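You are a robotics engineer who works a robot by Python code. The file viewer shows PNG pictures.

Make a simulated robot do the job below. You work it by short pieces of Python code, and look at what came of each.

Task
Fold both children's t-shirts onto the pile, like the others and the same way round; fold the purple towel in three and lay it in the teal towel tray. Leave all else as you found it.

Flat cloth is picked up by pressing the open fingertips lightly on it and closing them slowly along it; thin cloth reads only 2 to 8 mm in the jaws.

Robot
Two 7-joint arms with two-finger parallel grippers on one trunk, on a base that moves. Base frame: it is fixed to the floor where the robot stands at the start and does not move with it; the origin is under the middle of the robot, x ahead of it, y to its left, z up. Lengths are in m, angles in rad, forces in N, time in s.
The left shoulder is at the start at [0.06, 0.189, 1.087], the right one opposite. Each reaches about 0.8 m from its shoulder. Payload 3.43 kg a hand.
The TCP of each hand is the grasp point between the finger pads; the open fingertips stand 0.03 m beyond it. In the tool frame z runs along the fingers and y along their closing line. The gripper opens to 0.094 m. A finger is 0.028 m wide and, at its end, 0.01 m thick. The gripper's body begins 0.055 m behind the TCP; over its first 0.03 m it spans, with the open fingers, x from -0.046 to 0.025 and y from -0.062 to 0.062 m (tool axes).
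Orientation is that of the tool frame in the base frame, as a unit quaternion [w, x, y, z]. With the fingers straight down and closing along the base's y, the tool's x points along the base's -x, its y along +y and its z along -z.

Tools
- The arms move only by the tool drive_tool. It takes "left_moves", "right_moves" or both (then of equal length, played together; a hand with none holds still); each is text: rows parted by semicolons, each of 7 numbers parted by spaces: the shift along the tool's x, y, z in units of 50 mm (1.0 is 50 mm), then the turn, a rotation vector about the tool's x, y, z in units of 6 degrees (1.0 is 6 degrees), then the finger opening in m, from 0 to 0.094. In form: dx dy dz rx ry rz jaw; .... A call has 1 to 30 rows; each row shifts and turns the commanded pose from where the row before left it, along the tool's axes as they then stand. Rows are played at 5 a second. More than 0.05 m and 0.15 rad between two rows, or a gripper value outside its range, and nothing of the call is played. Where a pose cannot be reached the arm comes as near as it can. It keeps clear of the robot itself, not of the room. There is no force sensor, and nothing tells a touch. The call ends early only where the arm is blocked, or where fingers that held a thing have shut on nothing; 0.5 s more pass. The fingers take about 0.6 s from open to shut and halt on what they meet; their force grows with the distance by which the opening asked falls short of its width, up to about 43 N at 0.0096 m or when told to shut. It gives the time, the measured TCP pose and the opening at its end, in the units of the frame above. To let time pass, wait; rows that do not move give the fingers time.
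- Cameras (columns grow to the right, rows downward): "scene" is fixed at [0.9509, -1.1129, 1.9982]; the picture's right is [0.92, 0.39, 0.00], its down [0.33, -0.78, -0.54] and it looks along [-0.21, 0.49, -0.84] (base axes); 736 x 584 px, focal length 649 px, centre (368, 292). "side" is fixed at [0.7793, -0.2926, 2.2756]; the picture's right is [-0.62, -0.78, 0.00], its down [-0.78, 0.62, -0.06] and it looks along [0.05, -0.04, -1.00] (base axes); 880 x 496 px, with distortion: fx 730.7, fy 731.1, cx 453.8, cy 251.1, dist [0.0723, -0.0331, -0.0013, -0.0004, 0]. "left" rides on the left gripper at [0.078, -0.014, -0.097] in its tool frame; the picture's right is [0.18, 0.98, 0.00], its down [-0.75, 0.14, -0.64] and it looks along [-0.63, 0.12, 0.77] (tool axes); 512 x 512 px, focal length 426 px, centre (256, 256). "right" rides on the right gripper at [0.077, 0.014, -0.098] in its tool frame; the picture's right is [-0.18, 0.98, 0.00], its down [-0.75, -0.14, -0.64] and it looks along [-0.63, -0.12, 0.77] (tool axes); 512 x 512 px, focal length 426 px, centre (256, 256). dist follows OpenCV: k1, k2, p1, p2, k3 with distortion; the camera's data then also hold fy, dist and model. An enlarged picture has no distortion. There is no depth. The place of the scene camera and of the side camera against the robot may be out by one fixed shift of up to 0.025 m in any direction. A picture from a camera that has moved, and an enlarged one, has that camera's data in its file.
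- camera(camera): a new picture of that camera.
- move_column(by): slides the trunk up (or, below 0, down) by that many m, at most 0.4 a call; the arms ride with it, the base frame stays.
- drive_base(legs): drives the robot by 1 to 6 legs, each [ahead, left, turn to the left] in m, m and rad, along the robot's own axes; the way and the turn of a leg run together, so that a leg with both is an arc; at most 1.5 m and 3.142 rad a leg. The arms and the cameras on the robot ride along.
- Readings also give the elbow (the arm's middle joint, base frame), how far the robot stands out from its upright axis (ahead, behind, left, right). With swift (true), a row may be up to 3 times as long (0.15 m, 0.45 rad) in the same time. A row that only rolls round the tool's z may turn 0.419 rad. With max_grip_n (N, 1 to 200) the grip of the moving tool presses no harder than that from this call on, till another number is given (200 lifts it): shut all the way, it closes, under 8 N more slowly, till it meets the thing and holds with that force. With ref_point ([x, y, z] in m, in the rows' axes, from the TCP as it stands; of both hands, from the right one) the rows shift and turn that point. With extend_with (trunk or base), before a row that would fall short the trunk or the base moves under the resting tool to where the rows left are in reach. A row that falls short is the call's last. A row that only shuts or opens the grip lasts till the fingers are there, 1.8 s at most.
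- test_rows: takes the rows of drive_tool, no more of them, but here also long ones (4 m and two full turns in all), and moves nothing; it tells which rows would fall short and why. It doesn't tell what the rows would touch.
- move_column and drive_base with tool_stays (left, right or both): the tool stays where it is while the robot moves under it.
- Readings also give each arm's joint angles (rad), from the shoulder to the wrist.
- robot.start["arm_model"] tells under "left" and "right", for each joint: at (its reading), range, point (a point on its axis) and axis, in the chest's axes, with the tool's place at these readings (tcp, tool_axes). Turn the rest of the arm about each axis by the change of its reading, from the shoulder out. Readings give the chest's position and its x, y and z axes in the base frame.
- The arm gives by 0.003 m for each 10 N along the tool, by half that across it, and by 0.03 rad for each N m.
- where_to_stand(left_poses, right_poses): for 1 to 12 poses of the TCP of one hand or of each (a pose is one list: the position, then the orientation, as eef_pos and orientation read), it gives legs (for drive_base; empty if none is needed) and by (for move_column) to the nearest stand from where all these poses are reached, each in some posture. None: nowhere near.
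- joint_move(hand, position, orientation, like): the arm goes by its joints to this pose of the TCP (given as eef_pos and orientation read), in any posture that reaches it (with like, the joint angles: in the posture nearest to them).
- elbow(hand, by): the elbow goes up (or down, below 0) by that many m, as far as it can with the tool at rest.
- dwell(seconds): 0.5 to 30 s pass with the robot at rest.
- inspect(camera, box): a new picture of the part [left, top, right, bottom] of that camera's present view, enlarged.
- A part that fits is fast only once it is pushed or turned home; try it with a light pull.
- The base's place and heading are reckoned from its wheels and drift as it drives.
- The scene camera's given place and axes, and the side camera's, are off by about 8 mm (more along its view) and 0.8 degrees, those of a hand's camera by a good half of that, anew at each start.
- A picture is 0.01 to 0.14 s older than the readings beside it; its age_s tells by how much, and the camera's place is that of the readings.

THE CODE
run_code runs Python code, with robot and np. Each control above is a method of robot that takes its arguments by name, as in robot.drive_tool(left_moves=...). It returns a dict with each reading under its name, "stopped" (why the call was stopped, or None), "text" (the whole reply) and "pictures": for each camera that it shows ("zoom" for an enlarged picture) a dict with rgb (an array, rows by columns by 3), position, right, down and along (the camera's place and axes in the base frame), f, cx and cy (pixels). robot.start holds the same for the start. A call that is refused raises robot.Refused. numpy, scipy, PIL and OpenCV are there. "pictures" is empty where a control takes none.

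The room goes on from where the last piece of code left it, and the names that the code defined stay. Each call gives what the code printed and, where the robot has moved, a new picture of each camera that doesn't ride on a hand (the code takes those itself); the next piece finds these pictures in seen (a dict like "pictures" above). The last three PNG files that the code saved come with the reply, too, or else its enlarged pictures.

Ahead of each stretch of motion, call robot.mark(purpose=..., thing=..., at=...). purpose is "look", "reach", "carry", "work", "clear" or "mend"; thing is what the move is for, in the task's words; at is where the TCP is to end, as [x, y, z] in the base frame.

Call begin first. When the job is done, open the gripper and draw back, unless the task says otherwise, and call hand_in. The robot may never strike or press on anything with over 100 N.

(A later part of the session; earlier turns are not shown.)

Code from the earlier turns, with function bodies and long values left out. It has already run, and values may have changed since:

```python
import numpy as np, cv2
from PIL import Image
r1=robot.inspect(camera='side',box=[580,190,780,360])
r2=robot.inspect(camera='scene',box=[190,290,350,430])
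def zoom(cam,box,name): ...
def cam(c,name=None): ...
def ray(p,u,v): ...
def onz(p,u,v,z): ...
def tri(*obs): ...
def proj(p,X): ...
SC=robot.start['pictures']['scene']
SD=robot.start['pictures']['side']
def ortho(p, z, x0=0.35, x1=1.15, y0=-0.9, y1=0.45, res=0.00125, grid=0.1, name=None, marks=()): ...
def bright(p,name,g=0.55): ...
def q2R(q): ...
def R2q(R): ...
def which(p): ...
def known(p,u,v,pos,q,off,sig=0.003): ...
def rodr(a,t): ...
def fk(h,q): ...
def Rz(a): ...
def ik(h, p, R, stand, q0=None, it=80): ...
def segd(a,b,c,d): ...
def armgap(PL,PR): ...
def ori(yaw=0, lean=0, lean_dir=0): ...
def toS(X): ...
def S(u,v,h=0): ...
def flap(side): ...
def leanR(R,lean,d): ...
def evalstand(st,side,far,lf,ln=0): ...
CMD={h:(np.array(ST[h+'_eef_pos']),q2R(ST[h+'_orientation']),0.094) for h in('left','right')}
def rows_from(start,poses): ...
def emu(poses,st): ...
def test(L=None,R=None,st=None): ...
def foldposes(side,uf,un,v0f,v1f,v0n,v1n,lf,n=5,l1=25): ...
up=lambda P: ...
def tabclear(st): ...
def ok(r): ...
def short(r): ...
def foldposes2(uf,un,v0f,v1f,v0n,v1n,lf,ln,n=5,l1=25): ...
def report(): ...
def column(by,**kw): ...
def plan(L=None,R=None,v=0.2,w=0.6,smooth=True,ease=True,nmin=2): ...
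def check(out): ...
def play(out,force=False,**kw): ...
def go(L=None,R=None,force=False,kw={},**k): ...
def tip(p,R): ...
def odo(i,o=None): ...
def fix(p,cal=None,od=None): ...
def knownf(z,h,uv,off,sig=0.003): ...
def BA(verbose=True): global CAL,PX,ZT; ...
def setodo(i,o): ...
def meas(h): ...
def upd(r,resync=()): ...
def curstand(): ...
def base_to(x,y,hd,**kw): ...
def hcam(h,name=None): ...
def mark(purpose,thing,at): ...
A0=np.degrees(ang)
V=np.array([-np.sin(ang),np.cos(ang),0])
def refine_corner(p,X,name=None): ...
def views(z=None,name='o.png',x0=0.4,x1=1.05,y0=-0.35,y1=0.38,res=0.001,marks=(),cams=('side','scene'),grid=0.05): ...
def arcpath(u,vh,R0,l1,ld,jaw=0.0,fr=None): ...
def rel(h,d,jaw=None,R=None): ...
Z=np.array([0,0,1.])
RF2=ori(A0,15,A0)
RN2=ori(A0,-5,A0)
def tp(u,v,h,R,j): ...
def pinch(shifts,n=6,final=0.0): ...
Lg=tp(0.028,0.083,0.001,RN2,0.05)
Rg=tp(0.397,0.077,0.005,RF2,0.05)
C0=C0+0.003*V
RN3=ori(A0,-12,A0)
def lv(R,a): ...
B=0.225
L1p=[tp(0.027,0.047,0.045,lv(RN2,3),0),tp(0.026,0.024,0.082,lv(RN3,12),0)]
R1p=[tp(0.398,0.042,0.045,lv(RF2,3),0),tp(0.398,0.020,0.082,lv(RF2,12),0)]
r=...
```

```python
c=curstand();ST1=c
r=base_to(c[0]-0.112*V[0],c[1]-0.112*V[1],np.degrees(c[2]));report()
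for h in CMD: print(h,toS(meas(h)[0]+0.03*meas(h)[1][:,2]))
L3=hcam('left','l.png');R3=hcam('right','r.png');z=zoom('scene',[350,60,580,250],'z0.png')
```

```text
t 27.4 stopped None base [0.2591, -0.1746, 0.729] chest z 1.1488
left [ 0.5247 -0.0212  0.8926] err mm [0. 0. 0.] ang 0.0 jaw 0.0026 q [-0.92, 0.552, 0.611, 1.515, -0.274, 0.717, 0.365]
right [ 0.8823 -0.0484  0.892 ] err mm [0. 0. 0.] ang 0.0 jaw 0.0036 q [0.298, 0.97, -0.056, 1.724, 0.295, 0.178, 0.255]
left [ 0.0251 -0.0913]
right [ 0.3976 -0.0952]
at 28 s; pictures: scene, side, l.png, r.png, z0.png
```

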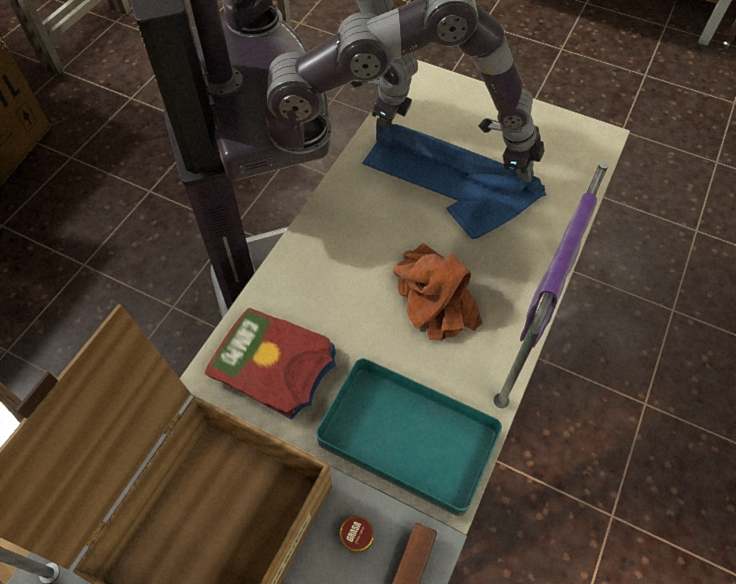

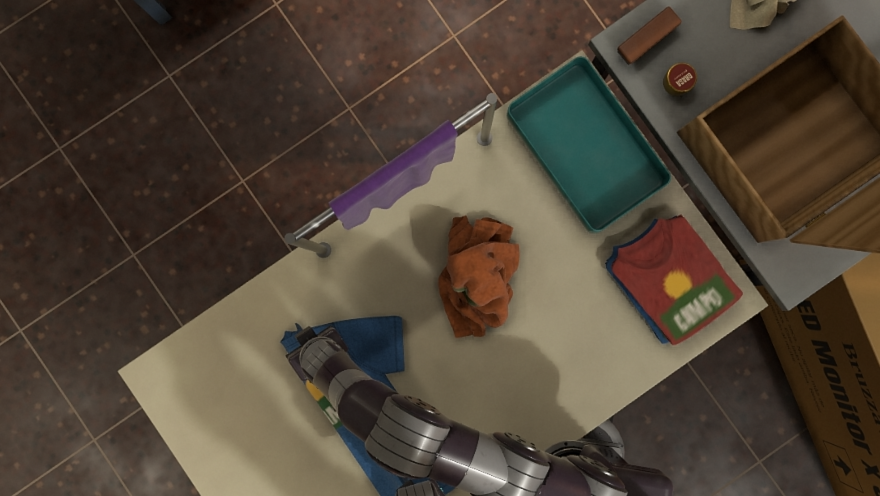

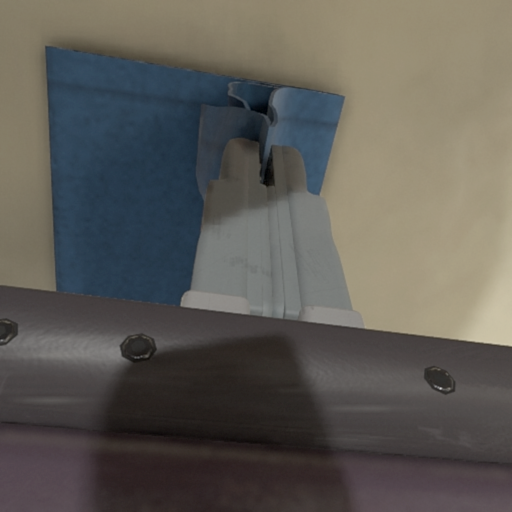

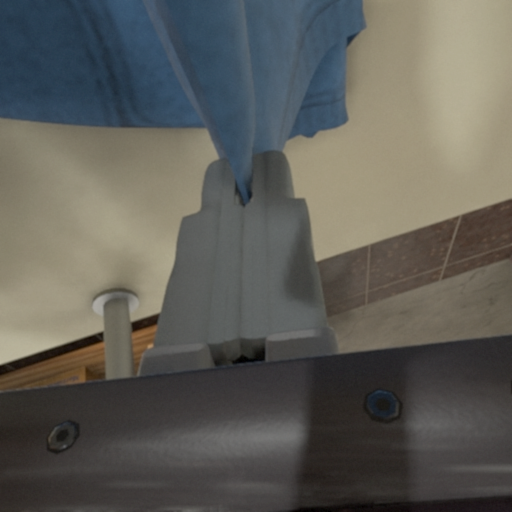

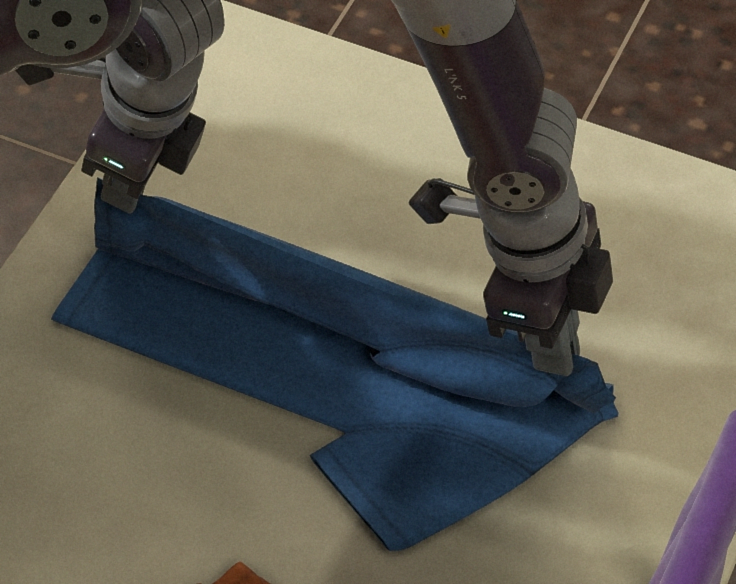

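```python
c=curstand()
r=base_to(c[0]-0.105*V[0],c[1]-0.105*V[1],np.degrees(c[2]));report()
for h in CMD: print(h,toS(meas(h)[0]+0.03*meas(h)[1][:,2]))
for l in(32,28,24,20):
    L2p=[tp(0.026,-0.205,0.044,lv(RN3,l-6),0),tp(0.026,-0.226,0.022,lv(RN3,l),0)]
    R2p=[tp(0.398,-0.205,0.044,lv(RF2,l-6),0),tp(0.398,-0.222,0.024,lv(RF2,l),0)]
    o=plan(L2p,R2p,v=0.08);r=check(o);print(l,short(r))
    if ok(r):play(o);break
report()
P=views(y0=-0.4,y1=0.2);L3=hcam('left','l.png');R3=hcam('right','r.png')
```

```text
t 29.5 stopped None base [0.2524, -0.2791, 0.734] chest z 1.1488
left [ 0.5187 -0.1262  0.8924] err mm [0. 0. 0.] ang 0.0 jaw 0.0026 q [-0.92, 0.552, 0.611, 1.513, -0.274, 0.717, 0.363]
right [ 0.8762 -0.1536  0.8921] err mm [0. 0. 0.] ang 0.0 jaw 0.0036 q [0.298, 0.97, -0.056, 1.724, 0.295, 0.178, 0.255]
left [ 0.0259 -0.1965]
right [ 0.3983 -0.2006]
32 OK
t 31.2 stopped None base [0.2524, -0.279, 0.734] chest z 1.1487
left [ 0.5161 -0.1654  0.8276] err mm [-0.1 -0.3  0. ] ang 0.1 jaw 0.0026 q [-1.166, 0.855, 0.623, 1.258, -0.55, 0.909, 0.874]
right [ 0.8743 -0.1841  0.8297] err mm [0.6 0.1 0.4] ang 0.1 jaw 0.0036 q [0.504, 0.714, 0.857, 1.166, 1.688, 0.426, -1.222]
at 32 s; pictures: scene, side, o.png, l.png, r.png
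```

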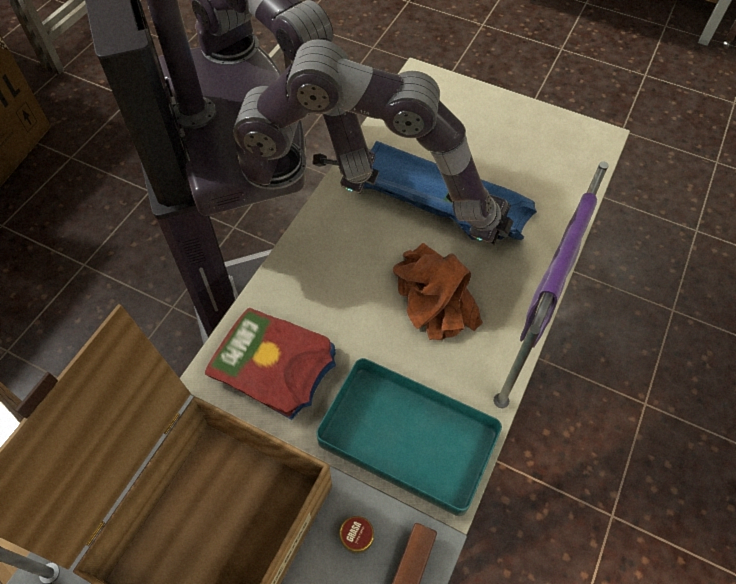

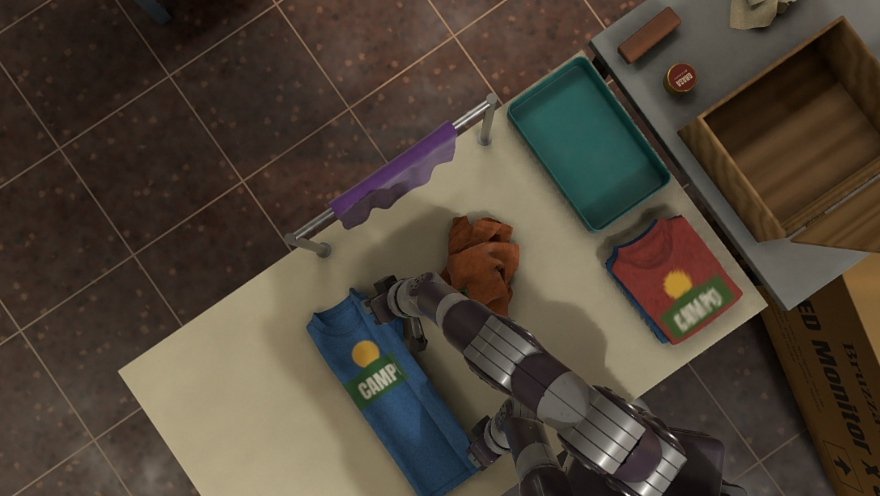

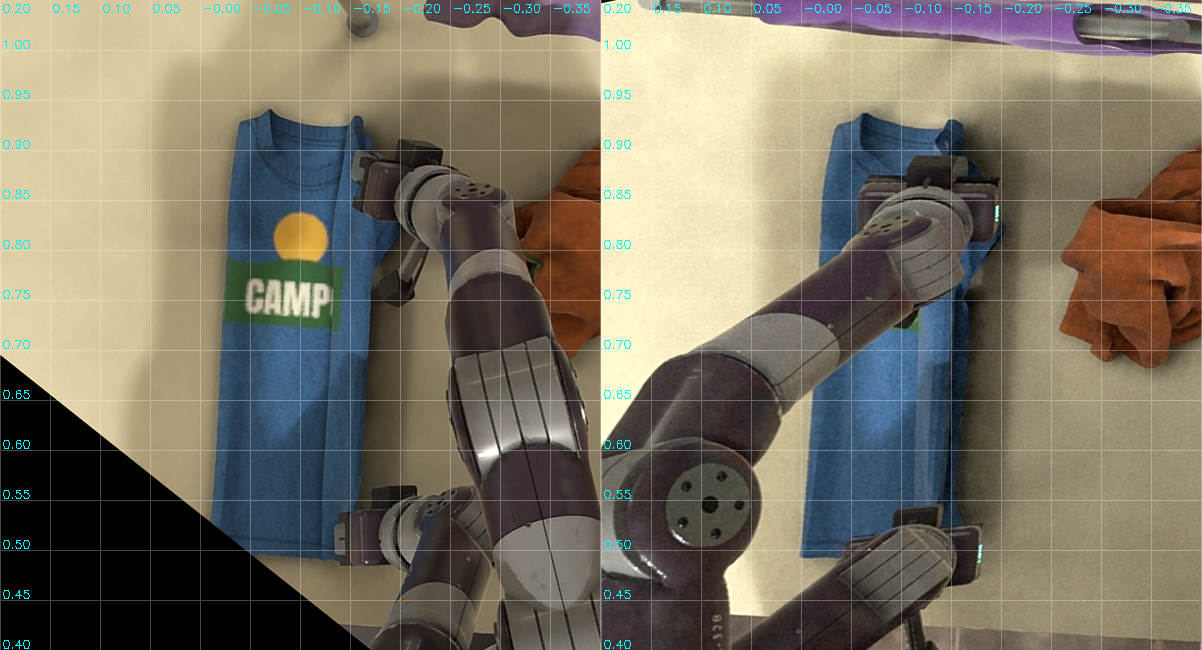

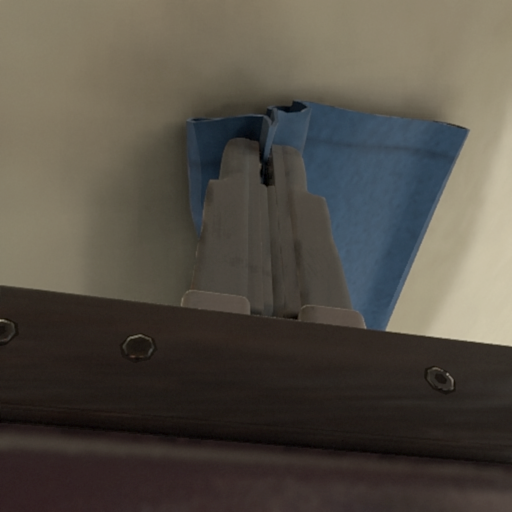

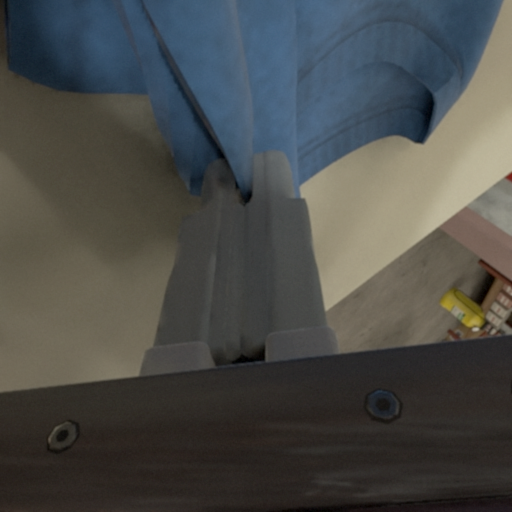

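```python
z=zoom('left',[140,60,360,260],'z0.png');bright(z,'z0.png',0.6)
z=zoom('scene',[350,150,470,240],'z1.png');bright(z,'z1.png',0.55)
z=zoom('side',[370,340,510,496],'z2.png');bright(z,'z2.png',0.55)
```

```text
at 32 s; pictures: z0.png, z1.png, z2.png
```

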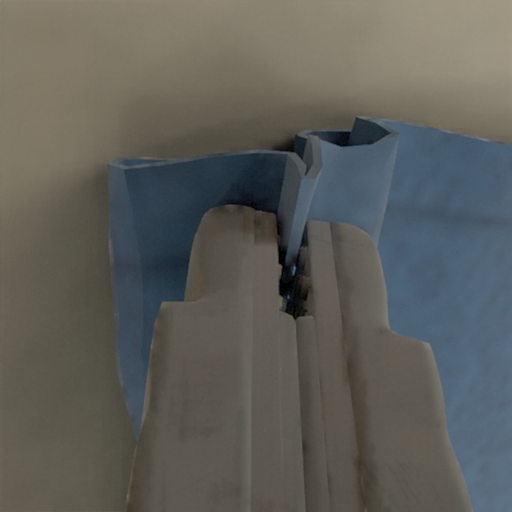

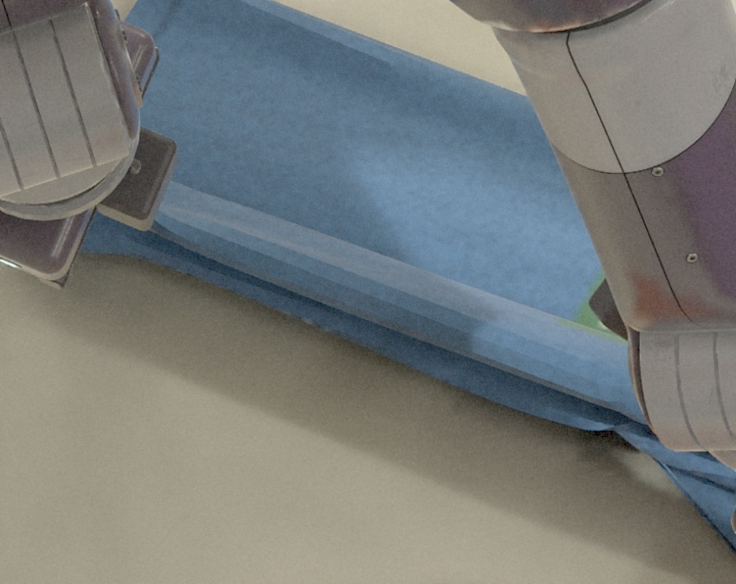

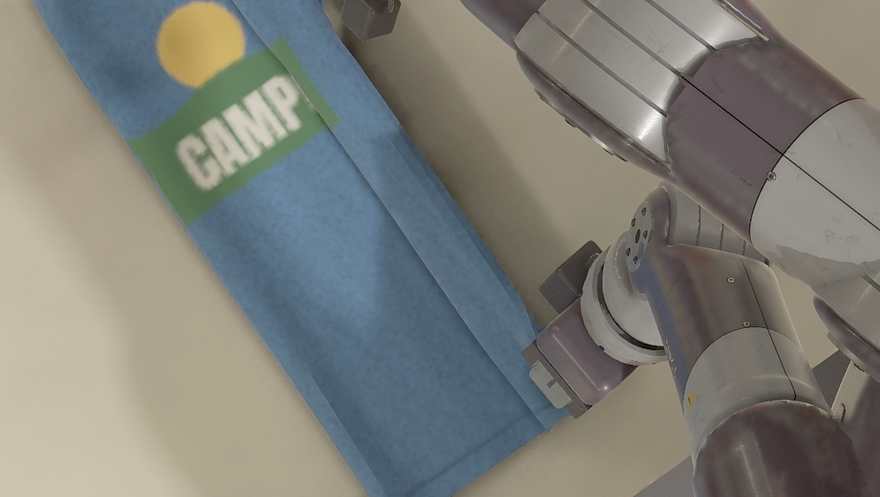

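```python
for l,lu in((30,-12),(24,-12),(28,-20),(20,-18),(14,-18)):
    Rn=ori(A0,lu,A0)
    o=plan([tp(0.026,-0.251,0.017,lv(Rn,l),0)],[tp(0.398,-0.245,0.02,lv(RF2,32),0)],v=0.04);r=check(o);print(l,lu,short(r))
    if ok(r):play(o);break
report()
P=views(y0=-0.4,y1=0.2);z=zoom('left',[140,60,400,260],'z0.png');bright(z,'z0.png',0.6);R3=hcam('right','r.png')
```

```text
30 -12 OK
t 33.2 stopped None base [0.2524, -0.279, 0.734] chest z 1.1487
left [ 0.5144 -0.1901  0.8229] err mm [-0.3 -0.9 -0.2] ang 0.2 jaw 0.0026 q [-1.21, 0.878, 0.606, 1.234, -0.492, 0.906, 0.86]
right [ 0.8724 -0.2073  0.8251] err mm [ 0.2 -0.1 -0.2] ang 0.1 jaw 0.0036 q [0.559, 0.705, 0.883, 1.169, 1.672, 0.449, -1.262]
at 33 s; pictures: scene, side, o.png, z0.png, r.png
```

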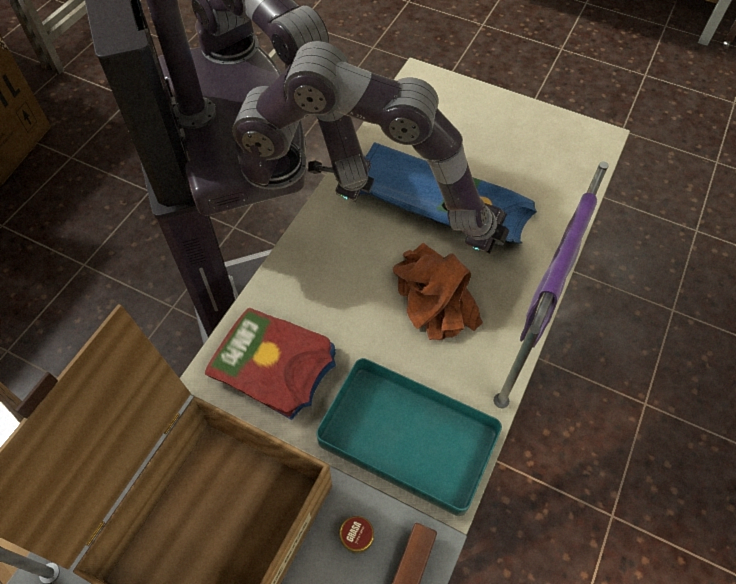

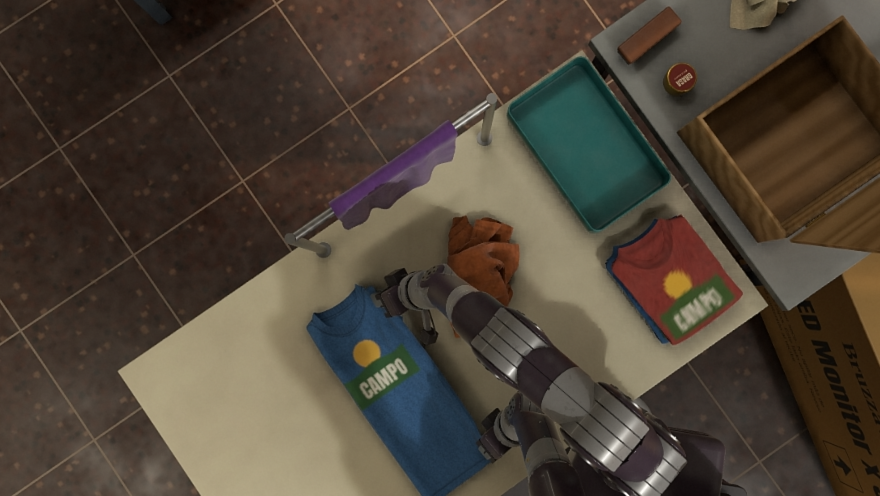

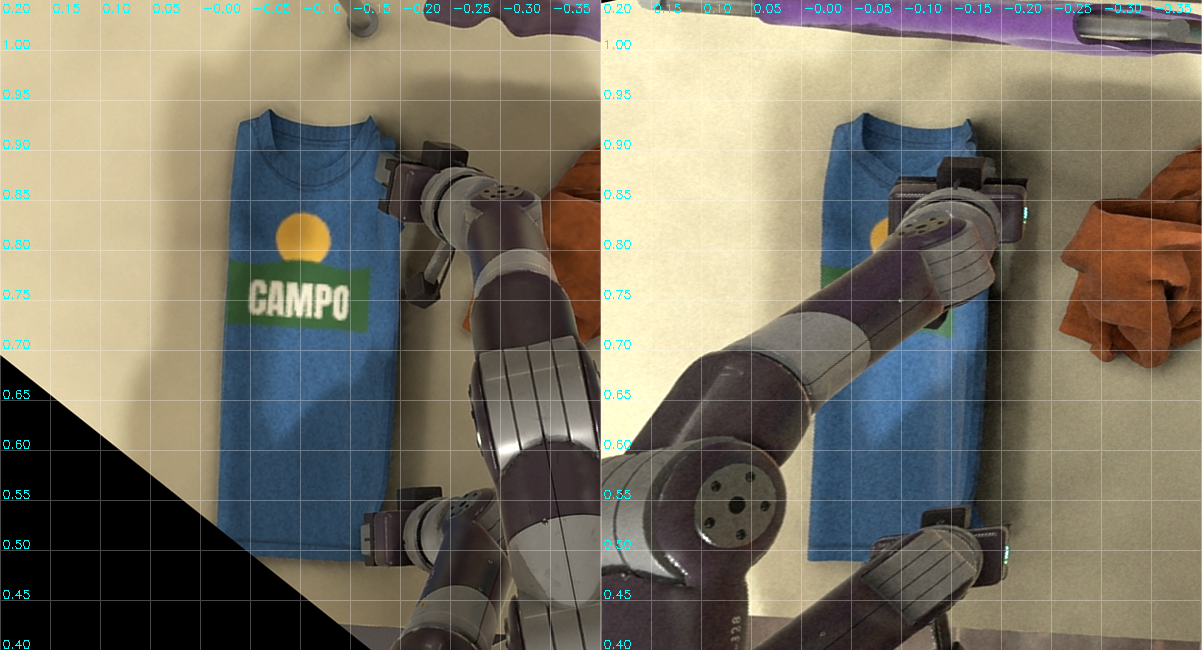

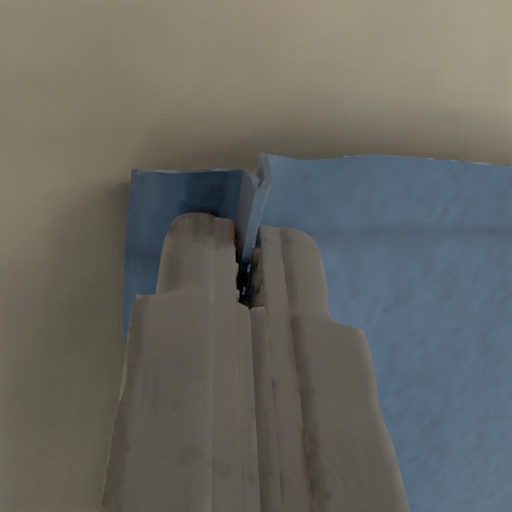

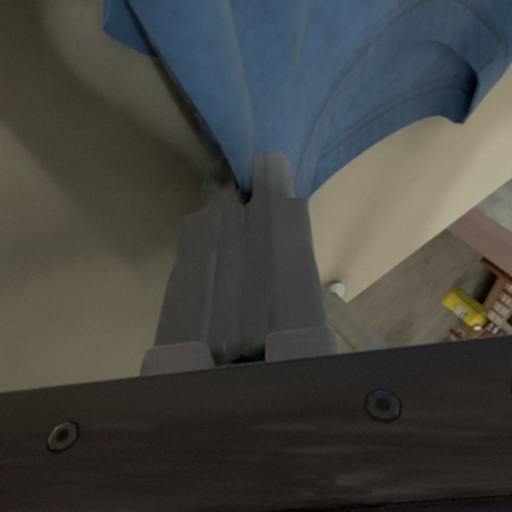

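```python
zA=zoom('scene',[0,290,360,584],'z0.png');bright(zA,'z0.png',0.7)
zB=zoom('side',[580,0,880,300],'z1.png');bright(zB,'z1.png',0.7)
zC=zoom('side',[640,230,880,496],'z2.png');bright(zC,'z2.png',0.55)
```

```text
at 33 s; pictures: z0.png, z1.png, z2.png
```

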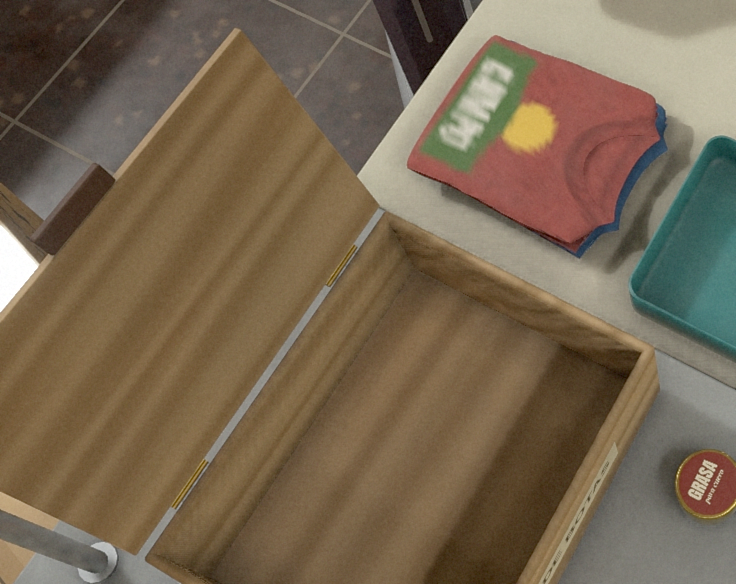

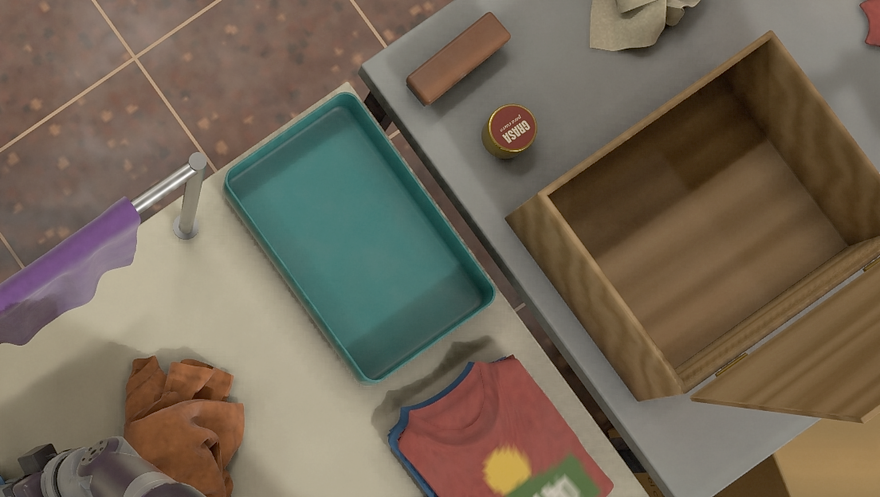

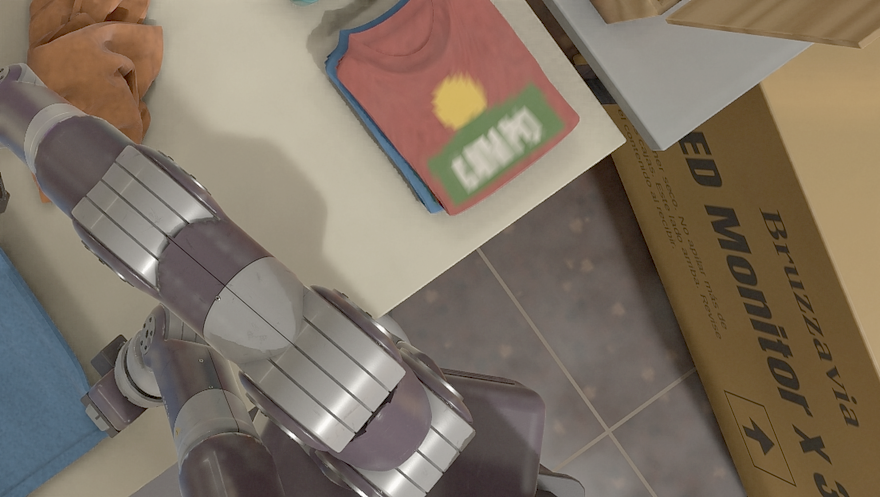

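```python
for k,a,b in[('box top far-left',(655,348),(543,190)),('box top near-left',(385,211),(683,394)),('lid top-left',(240,30),(860,416)),('lid low-left',(378,205),(694,398))]:
    print(k,tri((fix(zA),*a),(fix(zB),*b)))
print('carton floor edge',onz(fix(zC),612,165,0),onz(fix(zC),735,490,0))
for z_ in(0.5,0.6,0.7):print('carton top edge',z_,onz(fix(zC),760,85,z_),onz(fix(zC),878,360,z_))
print('side table corner',onz(fix(zC),660,150,0.8))
za1=fix(r1['pictures']['zoom']);za2=fix(r2['pictures']['zoom'])
for k,a,b in[('sun',(435,275),(355,266)),('neck bottom',(345,201),(470,362)),('band TL',(383,365),(368,128)),('band TR',(548,243),(232,363)),('band BL',(425,440),(280,90)),('band BR',(600,320),(126,318)),('shoulder L',(246,222),(618,205))]:
    print(k,tri((za1,*a),(za2,*b)))
P=views(z=0.815,x0=0.38,x1=0.75,y0=-0.87,y1=-0.5,res=0.0006)
```

```text
box top far-left (array([ 0.7702, -0.8618,  0.9532]), [0.0019516103304597914, 0.0019516103304595728])
box top near-left (array([ 0.5008, -0.8421,  0.9418]), [6.192158179052136e-05, 6.192158179073494e-05])
lid top-left (array([ 0.45  , -0.8394,  1.2137]), [0.0003863199379481277, 0.0003863199379481673])
lid low-left (array([ 0.4947, -0.8432,  0.9529]), [0.002165020773555056, 0.0021650207735552044])
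carton floor edge [ 0.1586 -1.0032  0.    ] [-0.3636 -0.8222  0.    ]
carton top edge 0.5 [ 0.2568 -1.0638  0.5   ] [-0.1001 -0.9547  0.5   ]
carton top edge 0.6 [ 0.2866 -1.0211  0.6   ] [-0.05   -0.9182  0.6   ]
carton top edge 0.7 [ 0.3164 -0.9784  0.7   ] [-0.     -0.8816  0.7   ]
side table corner [ 0.3598 -0.8083  0.8   ]
sun (array([ 0.5348, -0.6702,  0.8187]), [0.0003057056373334165, 0.00030570563733326676])
neck bottom (array([ 0.5981, -0.6705,  0.7602]), [0.005922951808633122, 0.00592295180863286])
band TL (array([ 0.5098, -0.6031,  0.8274]), [0.001612657137901693, 0.001612657137901509])
band TR (array([ 0.5065, -0.7412,  0.825 ]), [0.001602561200918571, 0.0016025612009184216])
band BL (array([ 0.4522, -0.5955,  0.8142]), [0.0003149126746788751, 0.0003149126746788834])
band BR (array([ 0.4437, -0.7378,  0.8158]), [0.002375434115402993, 0.002375434115402899])
shoulder L (array([ 0.6411, -0.5923,  0.8258]), [0.0011266566394035396, 0.001126656639403649])
at 33 s; pictures: o.png
```

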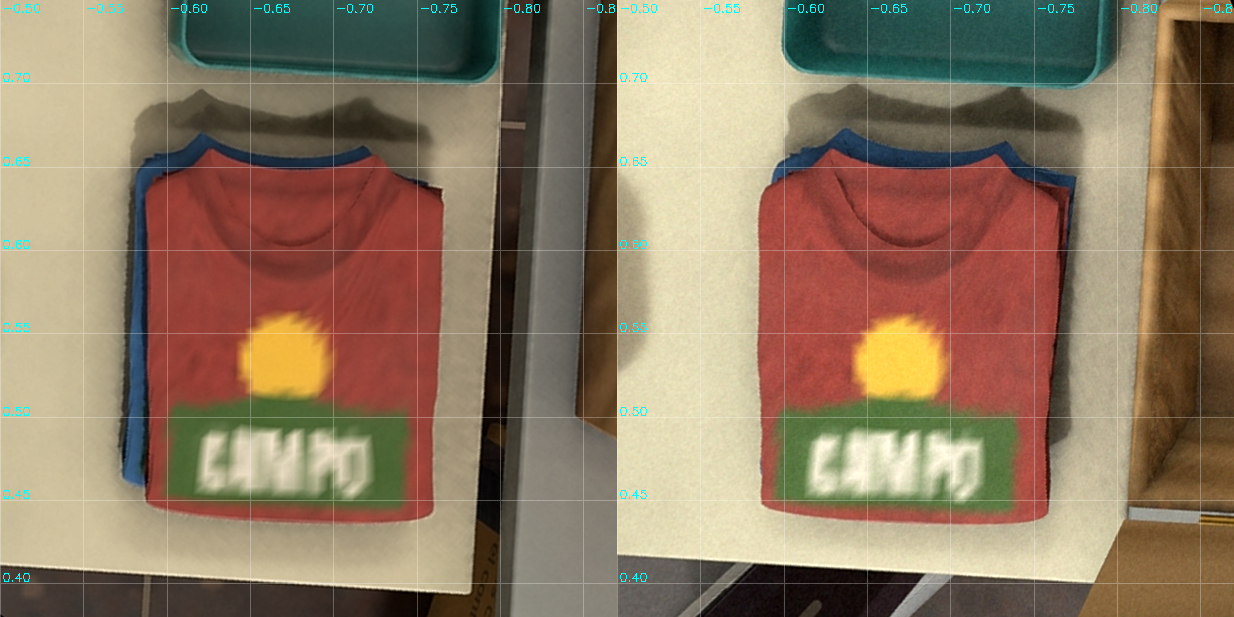

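```python
def lu(R,a):return leanR(R,a,A0)
def midposes(ll,lr,h,j,sep=0.14,vc=-0.182,u=0.22):
    RL=leanR(ori(A0-90),ll,A0-90);RR=leanR(ori(A0-90),lr,A0-90)
    return tp(u,vc+sep/2,h,RL,j),tp(u,vc-sep/2,h,RR,j)
S3=(0.22,-0.2,0.0,1.149)
# the present poses, carried to the imagined stand, are the start of the test
for ll,lr in((25,0),(30,0),(35,0),(40,0),(25,-8),(30,-8)):
    a,b=midposes(ll,lr,0.1,0.05);a2,b2=midposes(ll,lr,0.003,0.05)
    wide=lambda x,s:(x[0]+s*0.05*V+0.03*Z,x[1],x[2])
    cu=lambda h:emu([(CMD[h][0]+0.1*Z,CMD[h][1],0.03)],curstand())[0]
    L=[cu('left')]+emu([wide(a,1),a,a2],S3);R=[cu('right')]+emu([wide(b,-1),b,b2],S3)
    L[0]=(L[0][0]+[0,0.1,0],ori(A0),0.03)
    r=test(L,R);print(ll,lr,short(r))
print(r['text'])
```

```text
25 0 OK
30 0 OK
35 0 l 2 joint 6 at its end (1 is at the shoulder
40 0 l 2, 3 joint 6 at its end (1 is at the shoulder
25 -8 OK
30 -8 OK
every row is in reach
at 33 s; pictures: scene, side
```

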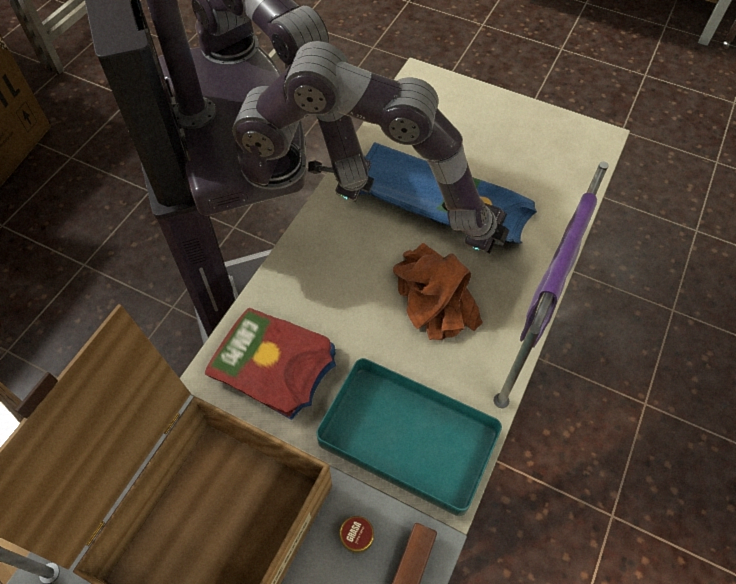

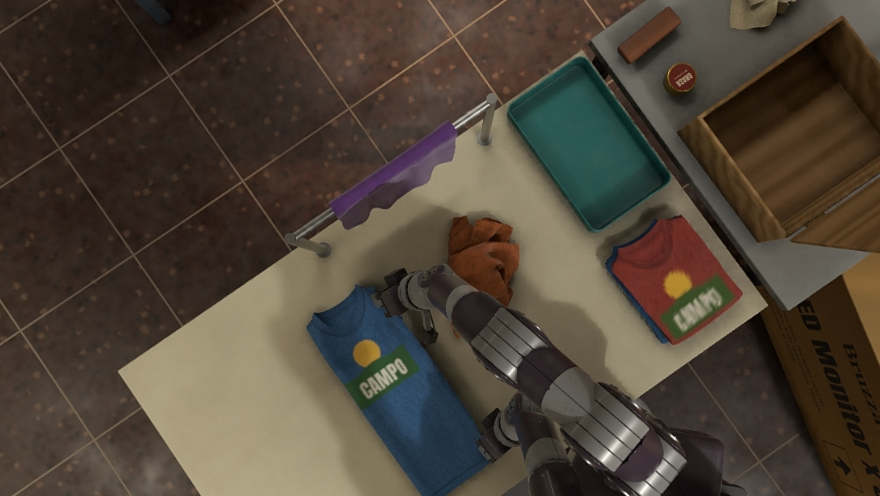

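```python
def lead():
    return [(CMD['left'][0]+0.1*Z+[0,0.1,0],ori(A0),0.03)],[(CMD['right'][0]+0.1*Z,CMD['right'][1],0.03)]
for ll,sep in((20,0.14),(15,0.14),(10,0.14),(0,0.14),(25,0.125),(25,0.11)):
    a,b=midposes(ll,0,0.1,0.05,sep);a2,b2=midposes(ll,0,0.003,0.05,sep)
    L,R=lead();L+=emu([wide(a,1),a,a2],S3);R+=emu([wide(b,-1),b,b2],S3)
    print(ll,sep,short(test(L,R)))
PA=-2.3;PU=np.array([np.cos(np.radians(PA)),np.sin(np.radians(PA)),0]);PV=np.array([-PU[1],PU[0],0]);P0=np.array([0.443,-0.668,0])
def pileposes(u,z,back,ll=25,sep=0.14,j=0.0,fw=0):
    out=[]
    for s,l in((1,ll),(-1,0)):
        R=leanR(leanR(ori(PA-90),l,PA-90),back,PA);out.append((tip(P0+u*PU+s*sep/2*PV+z*Z,R),R,j))
    return out
for S4 in[(0.1,-0.47,-10,1.149),(0.06,-0.47,-15,1.149),(0.1,-0.5,0,1.149),(0.06,-0.5,0,1.149),(0.06,-0.45,-10,1.22)]:
    s=(S4[0],S4[1],np.radians(S4[2]),S4[3])
    pp=[pileposes(*x) for x in[(0.215,1.08,15),(0.215,1.02,15),(0.12,0.92,25),(0.025,0.845,35),(0.0,0.85,35),(-0.02,0.9,25)]]
    L,R=lead();L+=emu([wide(pp[0][0],1)]+[p[0] for p in pp],s);R+=emu([wide(pp[0][1],-1)]+[p[1] for p in pp],s)
    print(S4,np.round(tabclear(s),2),short(test(L,R)))
```

```text
20 0.14 OK
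15 0.14 OK
10 0.14 OK
0 0.14 OK
25 0.125 OK
25 0.11 OK
(0.1, -0.47, -10, 1.149) [0.08 0.35] l 6, 7, 8 joint 3, 7 at its end (1 is at the shoulder | r 2 joint 6 at its end (1 is at the shoulder
(0.06, -0.47, -15, 1.149) [0.13 0.37] l 6, 7, 8 joint 3, 7 at its end (1 is at the shoulder | r 2, 3, 6 joint 6 at its end (1 is at the shoulder
(0.1, -0.5, 0, 1.149) [0.04 0.35] l 6, 7, 8 joint 3, 7 at its end (1 is at the shoulder | r 6 joint 2 at its end (1 is at the shoulder
(0.06, -0.5, 0, 1.149) [0.08 0.39] l 6, 7, 8 joint 3, 7 at its end (1 is at the shoulder | r 2, 6 joint 6 at its end (1 is at the shoulder
(0.06, -0.45, -10, 1.22) [0.12 0.39] l 6, 7, 8 joint 3, 7 at its end (1 is at the shoulder
at 33 s; pictures: scene, side
```

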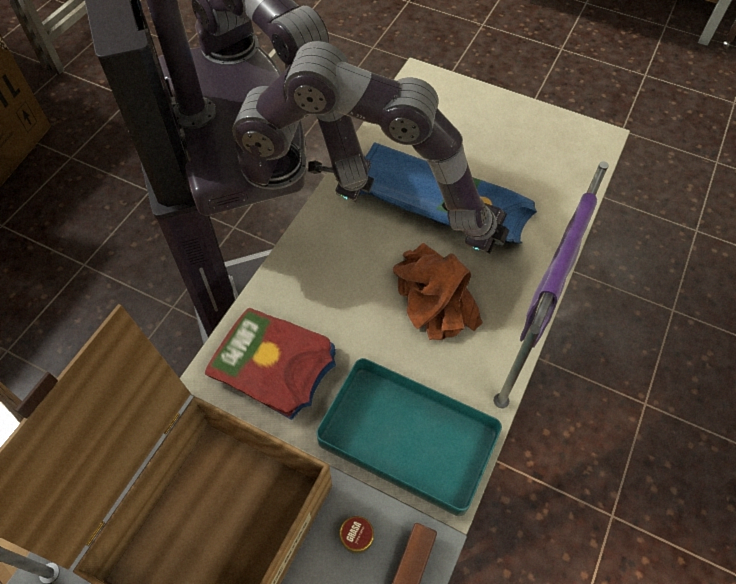

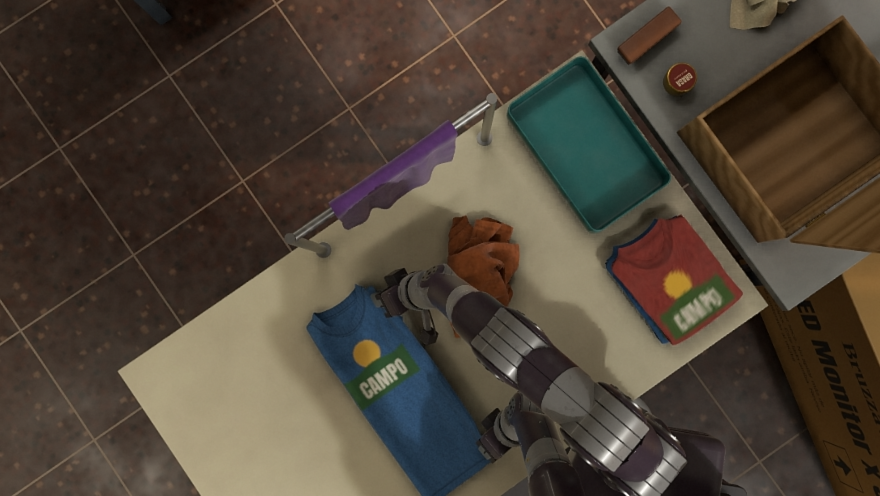

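```python
def boxpts(c,hs,R=np.eye(3)):
    return np.array([np.array(c)+R@(np.array(hs)*[a,b,d]) for a in(-1,1) for b in(-1,1) for d in(-1,1)])
def gripper_boxes(h,j=0.0):
    s=-1 if h=='left' else 1
    al=np.array([-0.63,-0.12*s,0.77]);rt=np.array([-0.18*s,0.98,0]);dn=np.cross(al,rt)
    Rc=np.stack([rt,dn,al],1)
    return [([0,0,-0.09],[0.026,0.062,0.035],np.eye(3)),([-0.04,0,-0.1],[0.014,0.022,0.025],np.eye(3)),([0,0,-0.17],[0.04,0.04,0.05],np.eye(3)),
            (np.array([0.078,0.014*s,-0.097])-0.014*al,[0.017,0.017,0.016],Rc),([0,0,-0.0125],[0.014,j/2+0.016,0.0425],np.eye(3))]
def overlay(z,h,p,R,name,j=0):
    im=(255*(z['rgb']/255.)**0.5).astype(np.uint8).copy();F=fix(z)
    for c,hs,Rb in gripper_boxes(h,j):
        uv=proj(F,p+boxpts(c,hs,Rb)@R.T)
        for a in range(8):
            for b in(1,2,4):
                if a&b==0: cv2.line(im,tuple(int(x) for x in uv[a]),tuple(int(x) for x in uv[a|b]),(0,255,0),1)
    Image.fromarray(im).save(name)
for i,(c,h) in enumerate((('side','right'),('scene','left'),('side','left'))):
    p,R=meas(h);uv=proj(fix(SD if c=='side' else SC),p+R@[0.02,0,-0.09])
    z=zoom(c,[int(uv[0]-70),int(uv[1]-55),int(uv[0]+70),int(min(uv[1]+55,496))],'z.png');overlay(z,h,p,R,f'z{i}.png')
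```

```text
at 33 s; pictures: z1.png, z.png, z2.png
```

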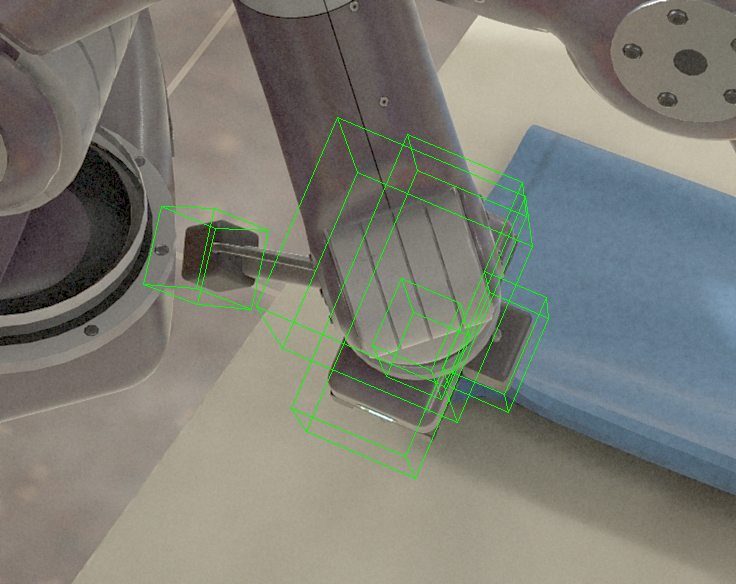

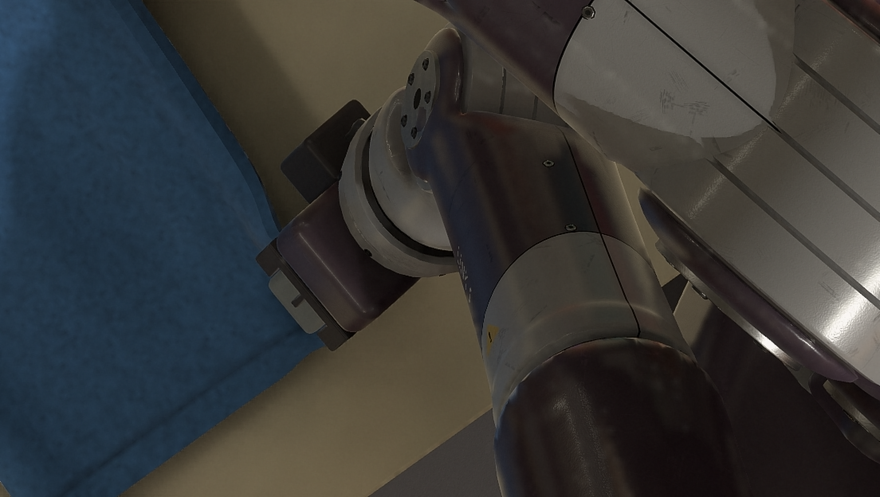

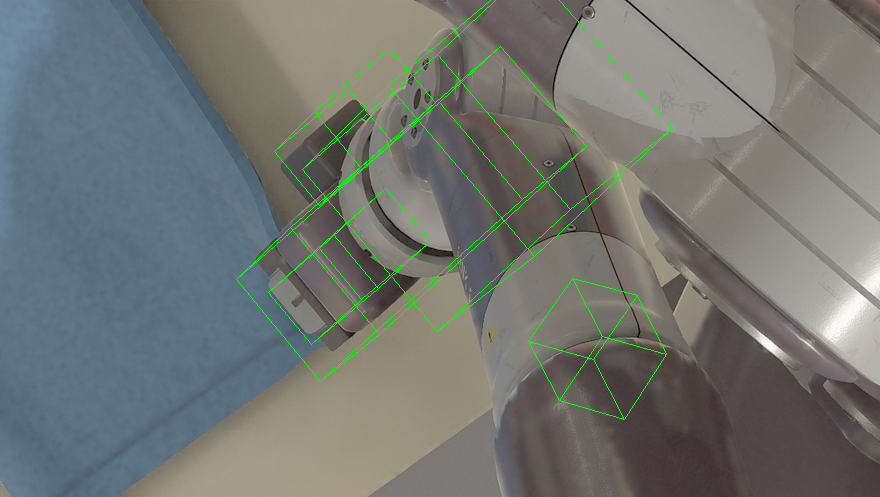

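```python
def gripper_boxes(h,j=0.0):
    s=-1 if h=='left' else 1
    al=np.array([-0.63,-0.12*s,0.77]);rt=np.array([-0.18*s,0.98,0]);dn=np.cross(al,rt);Rc=np.stack([rt,dn,al],1)
    return [([0,0,-0.088],[0.025,0.052,0.033],np.eye(3)),([-0.036,0,-0.097],[0.013,0.021,0.022],np.eye(3)),([0,0,-0.18],[0.038,0.038,0.06],np.eye(3)),
            (np.array([0.078,0.014*s,-0.097])-0.006*al,[0.016,0.016,0.013],Rc),([0.055,0.007*s,-0.12],[0.025,0.008,0.012],np.eye(3)),([0,0,-0.0125],[0.014,j/2+0.016,0.0425],np.eye(3))]
_g=np.array([[a,b,c] for a in(-1,0,1) for b in(-1,-.5,0,.5,1) for c in(-1,0,1)])
def cloud(h,pose):
    p,R,j=pose;return np.vstack([p+(np.array(c)+(_g*hs)@Rb.T)@R.T for c,hs,Rb in gripper_boxes(h,j)])
def distbox(h,pose,X):
    p,R,j=pose;Y=(X-p)@R
    return min(np.linalg.norm(np.maximum(np.abs((Y-c)@Rb)-hs,0),axis=1).min() for c,hs,Rb in gripper_boxes(h,j))
def handgap(a,b): return min(distbox('left',a,cloud('right',b)),distbox('right',b,cloud('left',a)))
def pathgap(o):
    n=len(next(iter(o.values())));L=o.get('left',[CMD['left']]*n);R=o.get('right',[CMD['right']]*n)
    return round(min(handgap(a,b) for a,b in zip(L,R)),3)
for ll in(10,15,18,22):print(ll,handgap(*midposes(ll,0,0,0.05)))
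RL1=lv(RN3,30);RR1=lv(RF2,32)
Lp=[tp(0.026,-0.254,0.021,RL1,0.024),tp(0.028,-0.264,0.03,lv(RN3,24),0.028),tp(0.035,-0.262,0.065,lv(RN3,12),0.035),tp(0.10,-0.17,0.10,ori(A0-25),0.045)]
Rp=[tp(0.398,-0.248,0.023,RR1,0.024),tp(0.398,-0.264,0.032,RR1,0.028),tp(0.392,-0.272,0.07,lv(RF2,22),0.035),tp(0.32,-0.26,0.11,ori(A0-25,8,A0),0.045)]
o=plan(Lp,Rp,v=[0.01,0.06,0.12,0.18]);print(pathgap(o))
mark('clear','blue t-shirt',Rp[-1][0])
if play(o): report();P=views(y0=-0.4,y1=0.2)
```

```text
10 0.008361923102258076
15 0.018891576093987734
18 0.02496632595100968
22 0.032747825770737836
0.068
NOT PLAYED: left hand would fall short: row 5, 6, 7, 8 (row 5: the arm would meet the robot's body; short by 0.004 m and 0.035 rad; another posture of the arm reaches the last pose; with extend_with the robot looks for a place from which the rows are in reach)
at 33 s; pictures: scene, side
```

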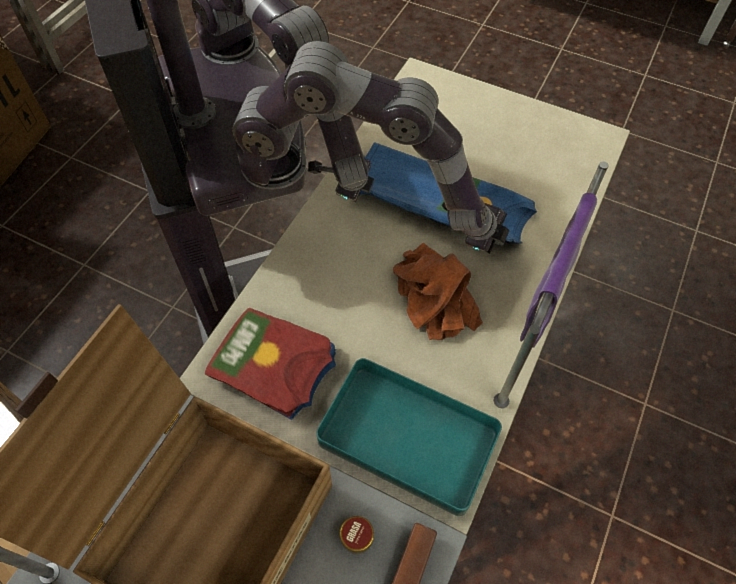

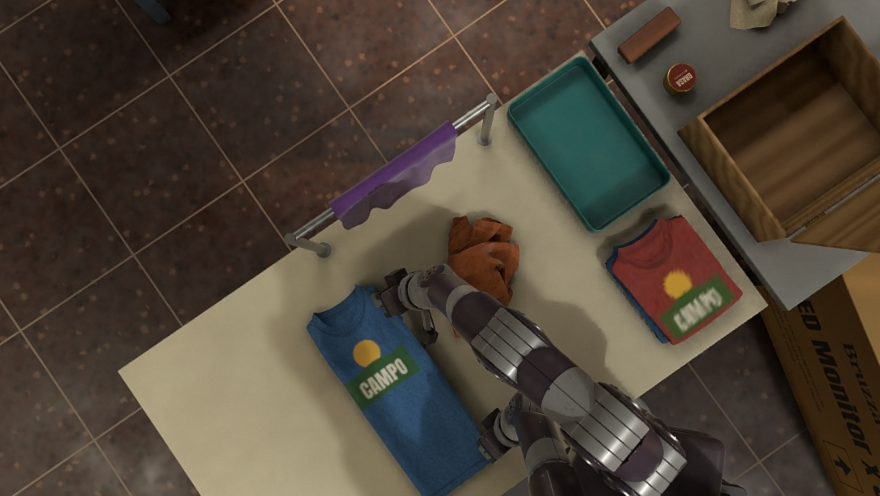

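```python
for dv,du,yw in((0.0,0.0,-10),(0.004,0.004,-15),(0.008,0.008,-20)):
    Lp=[tp(0.026,-0.253,0.021,RL1,0.024),tp(0.029+du/2,-0.258+dv,0.034,lv(ori(A0-3,-15,A0),26),0.028),tp(0.04+du,-0.25+dv,0.065,lv(ori(A0+yw,-15,A0),14),0.035),tp(0.10,-0.16,0.10,ori(A0-30),0.045)]
    o=plan(Lp,Rp,v=[0.01,0.06,0.12,0.18]);r=check(o);print(pathgap(o),short(r))
    if ok(r): play(o);report();P=views(y0=-0.4,y1=0.2);break
```

```text
0.072 l 5 the arm would meet the robot's body; short by 0.005 m and 0.
0.072 OK
t 36.2 stopped None base [0.2524, -0.2791, 0.734] chest z 1.1487
left [ 0.5901 -0.0888  0.9112] err mm [ 0.9 -0.7  0.5] ang 0.2 jaw 0.0449 q [-0.716, 0.56, 0.55, 1.447, -0.005, 0.586, -0.607]
right [ 0.7983 -0.2027  0.9208] err mm [ 0.3 -0.7  0.4] ang 0.5 jaw 0.0437 q [0.265, 0.834, -0.155, 2.042, -0.236, 0.3, 1.194]
at 36 s; pictures: scene, side, o.png
```

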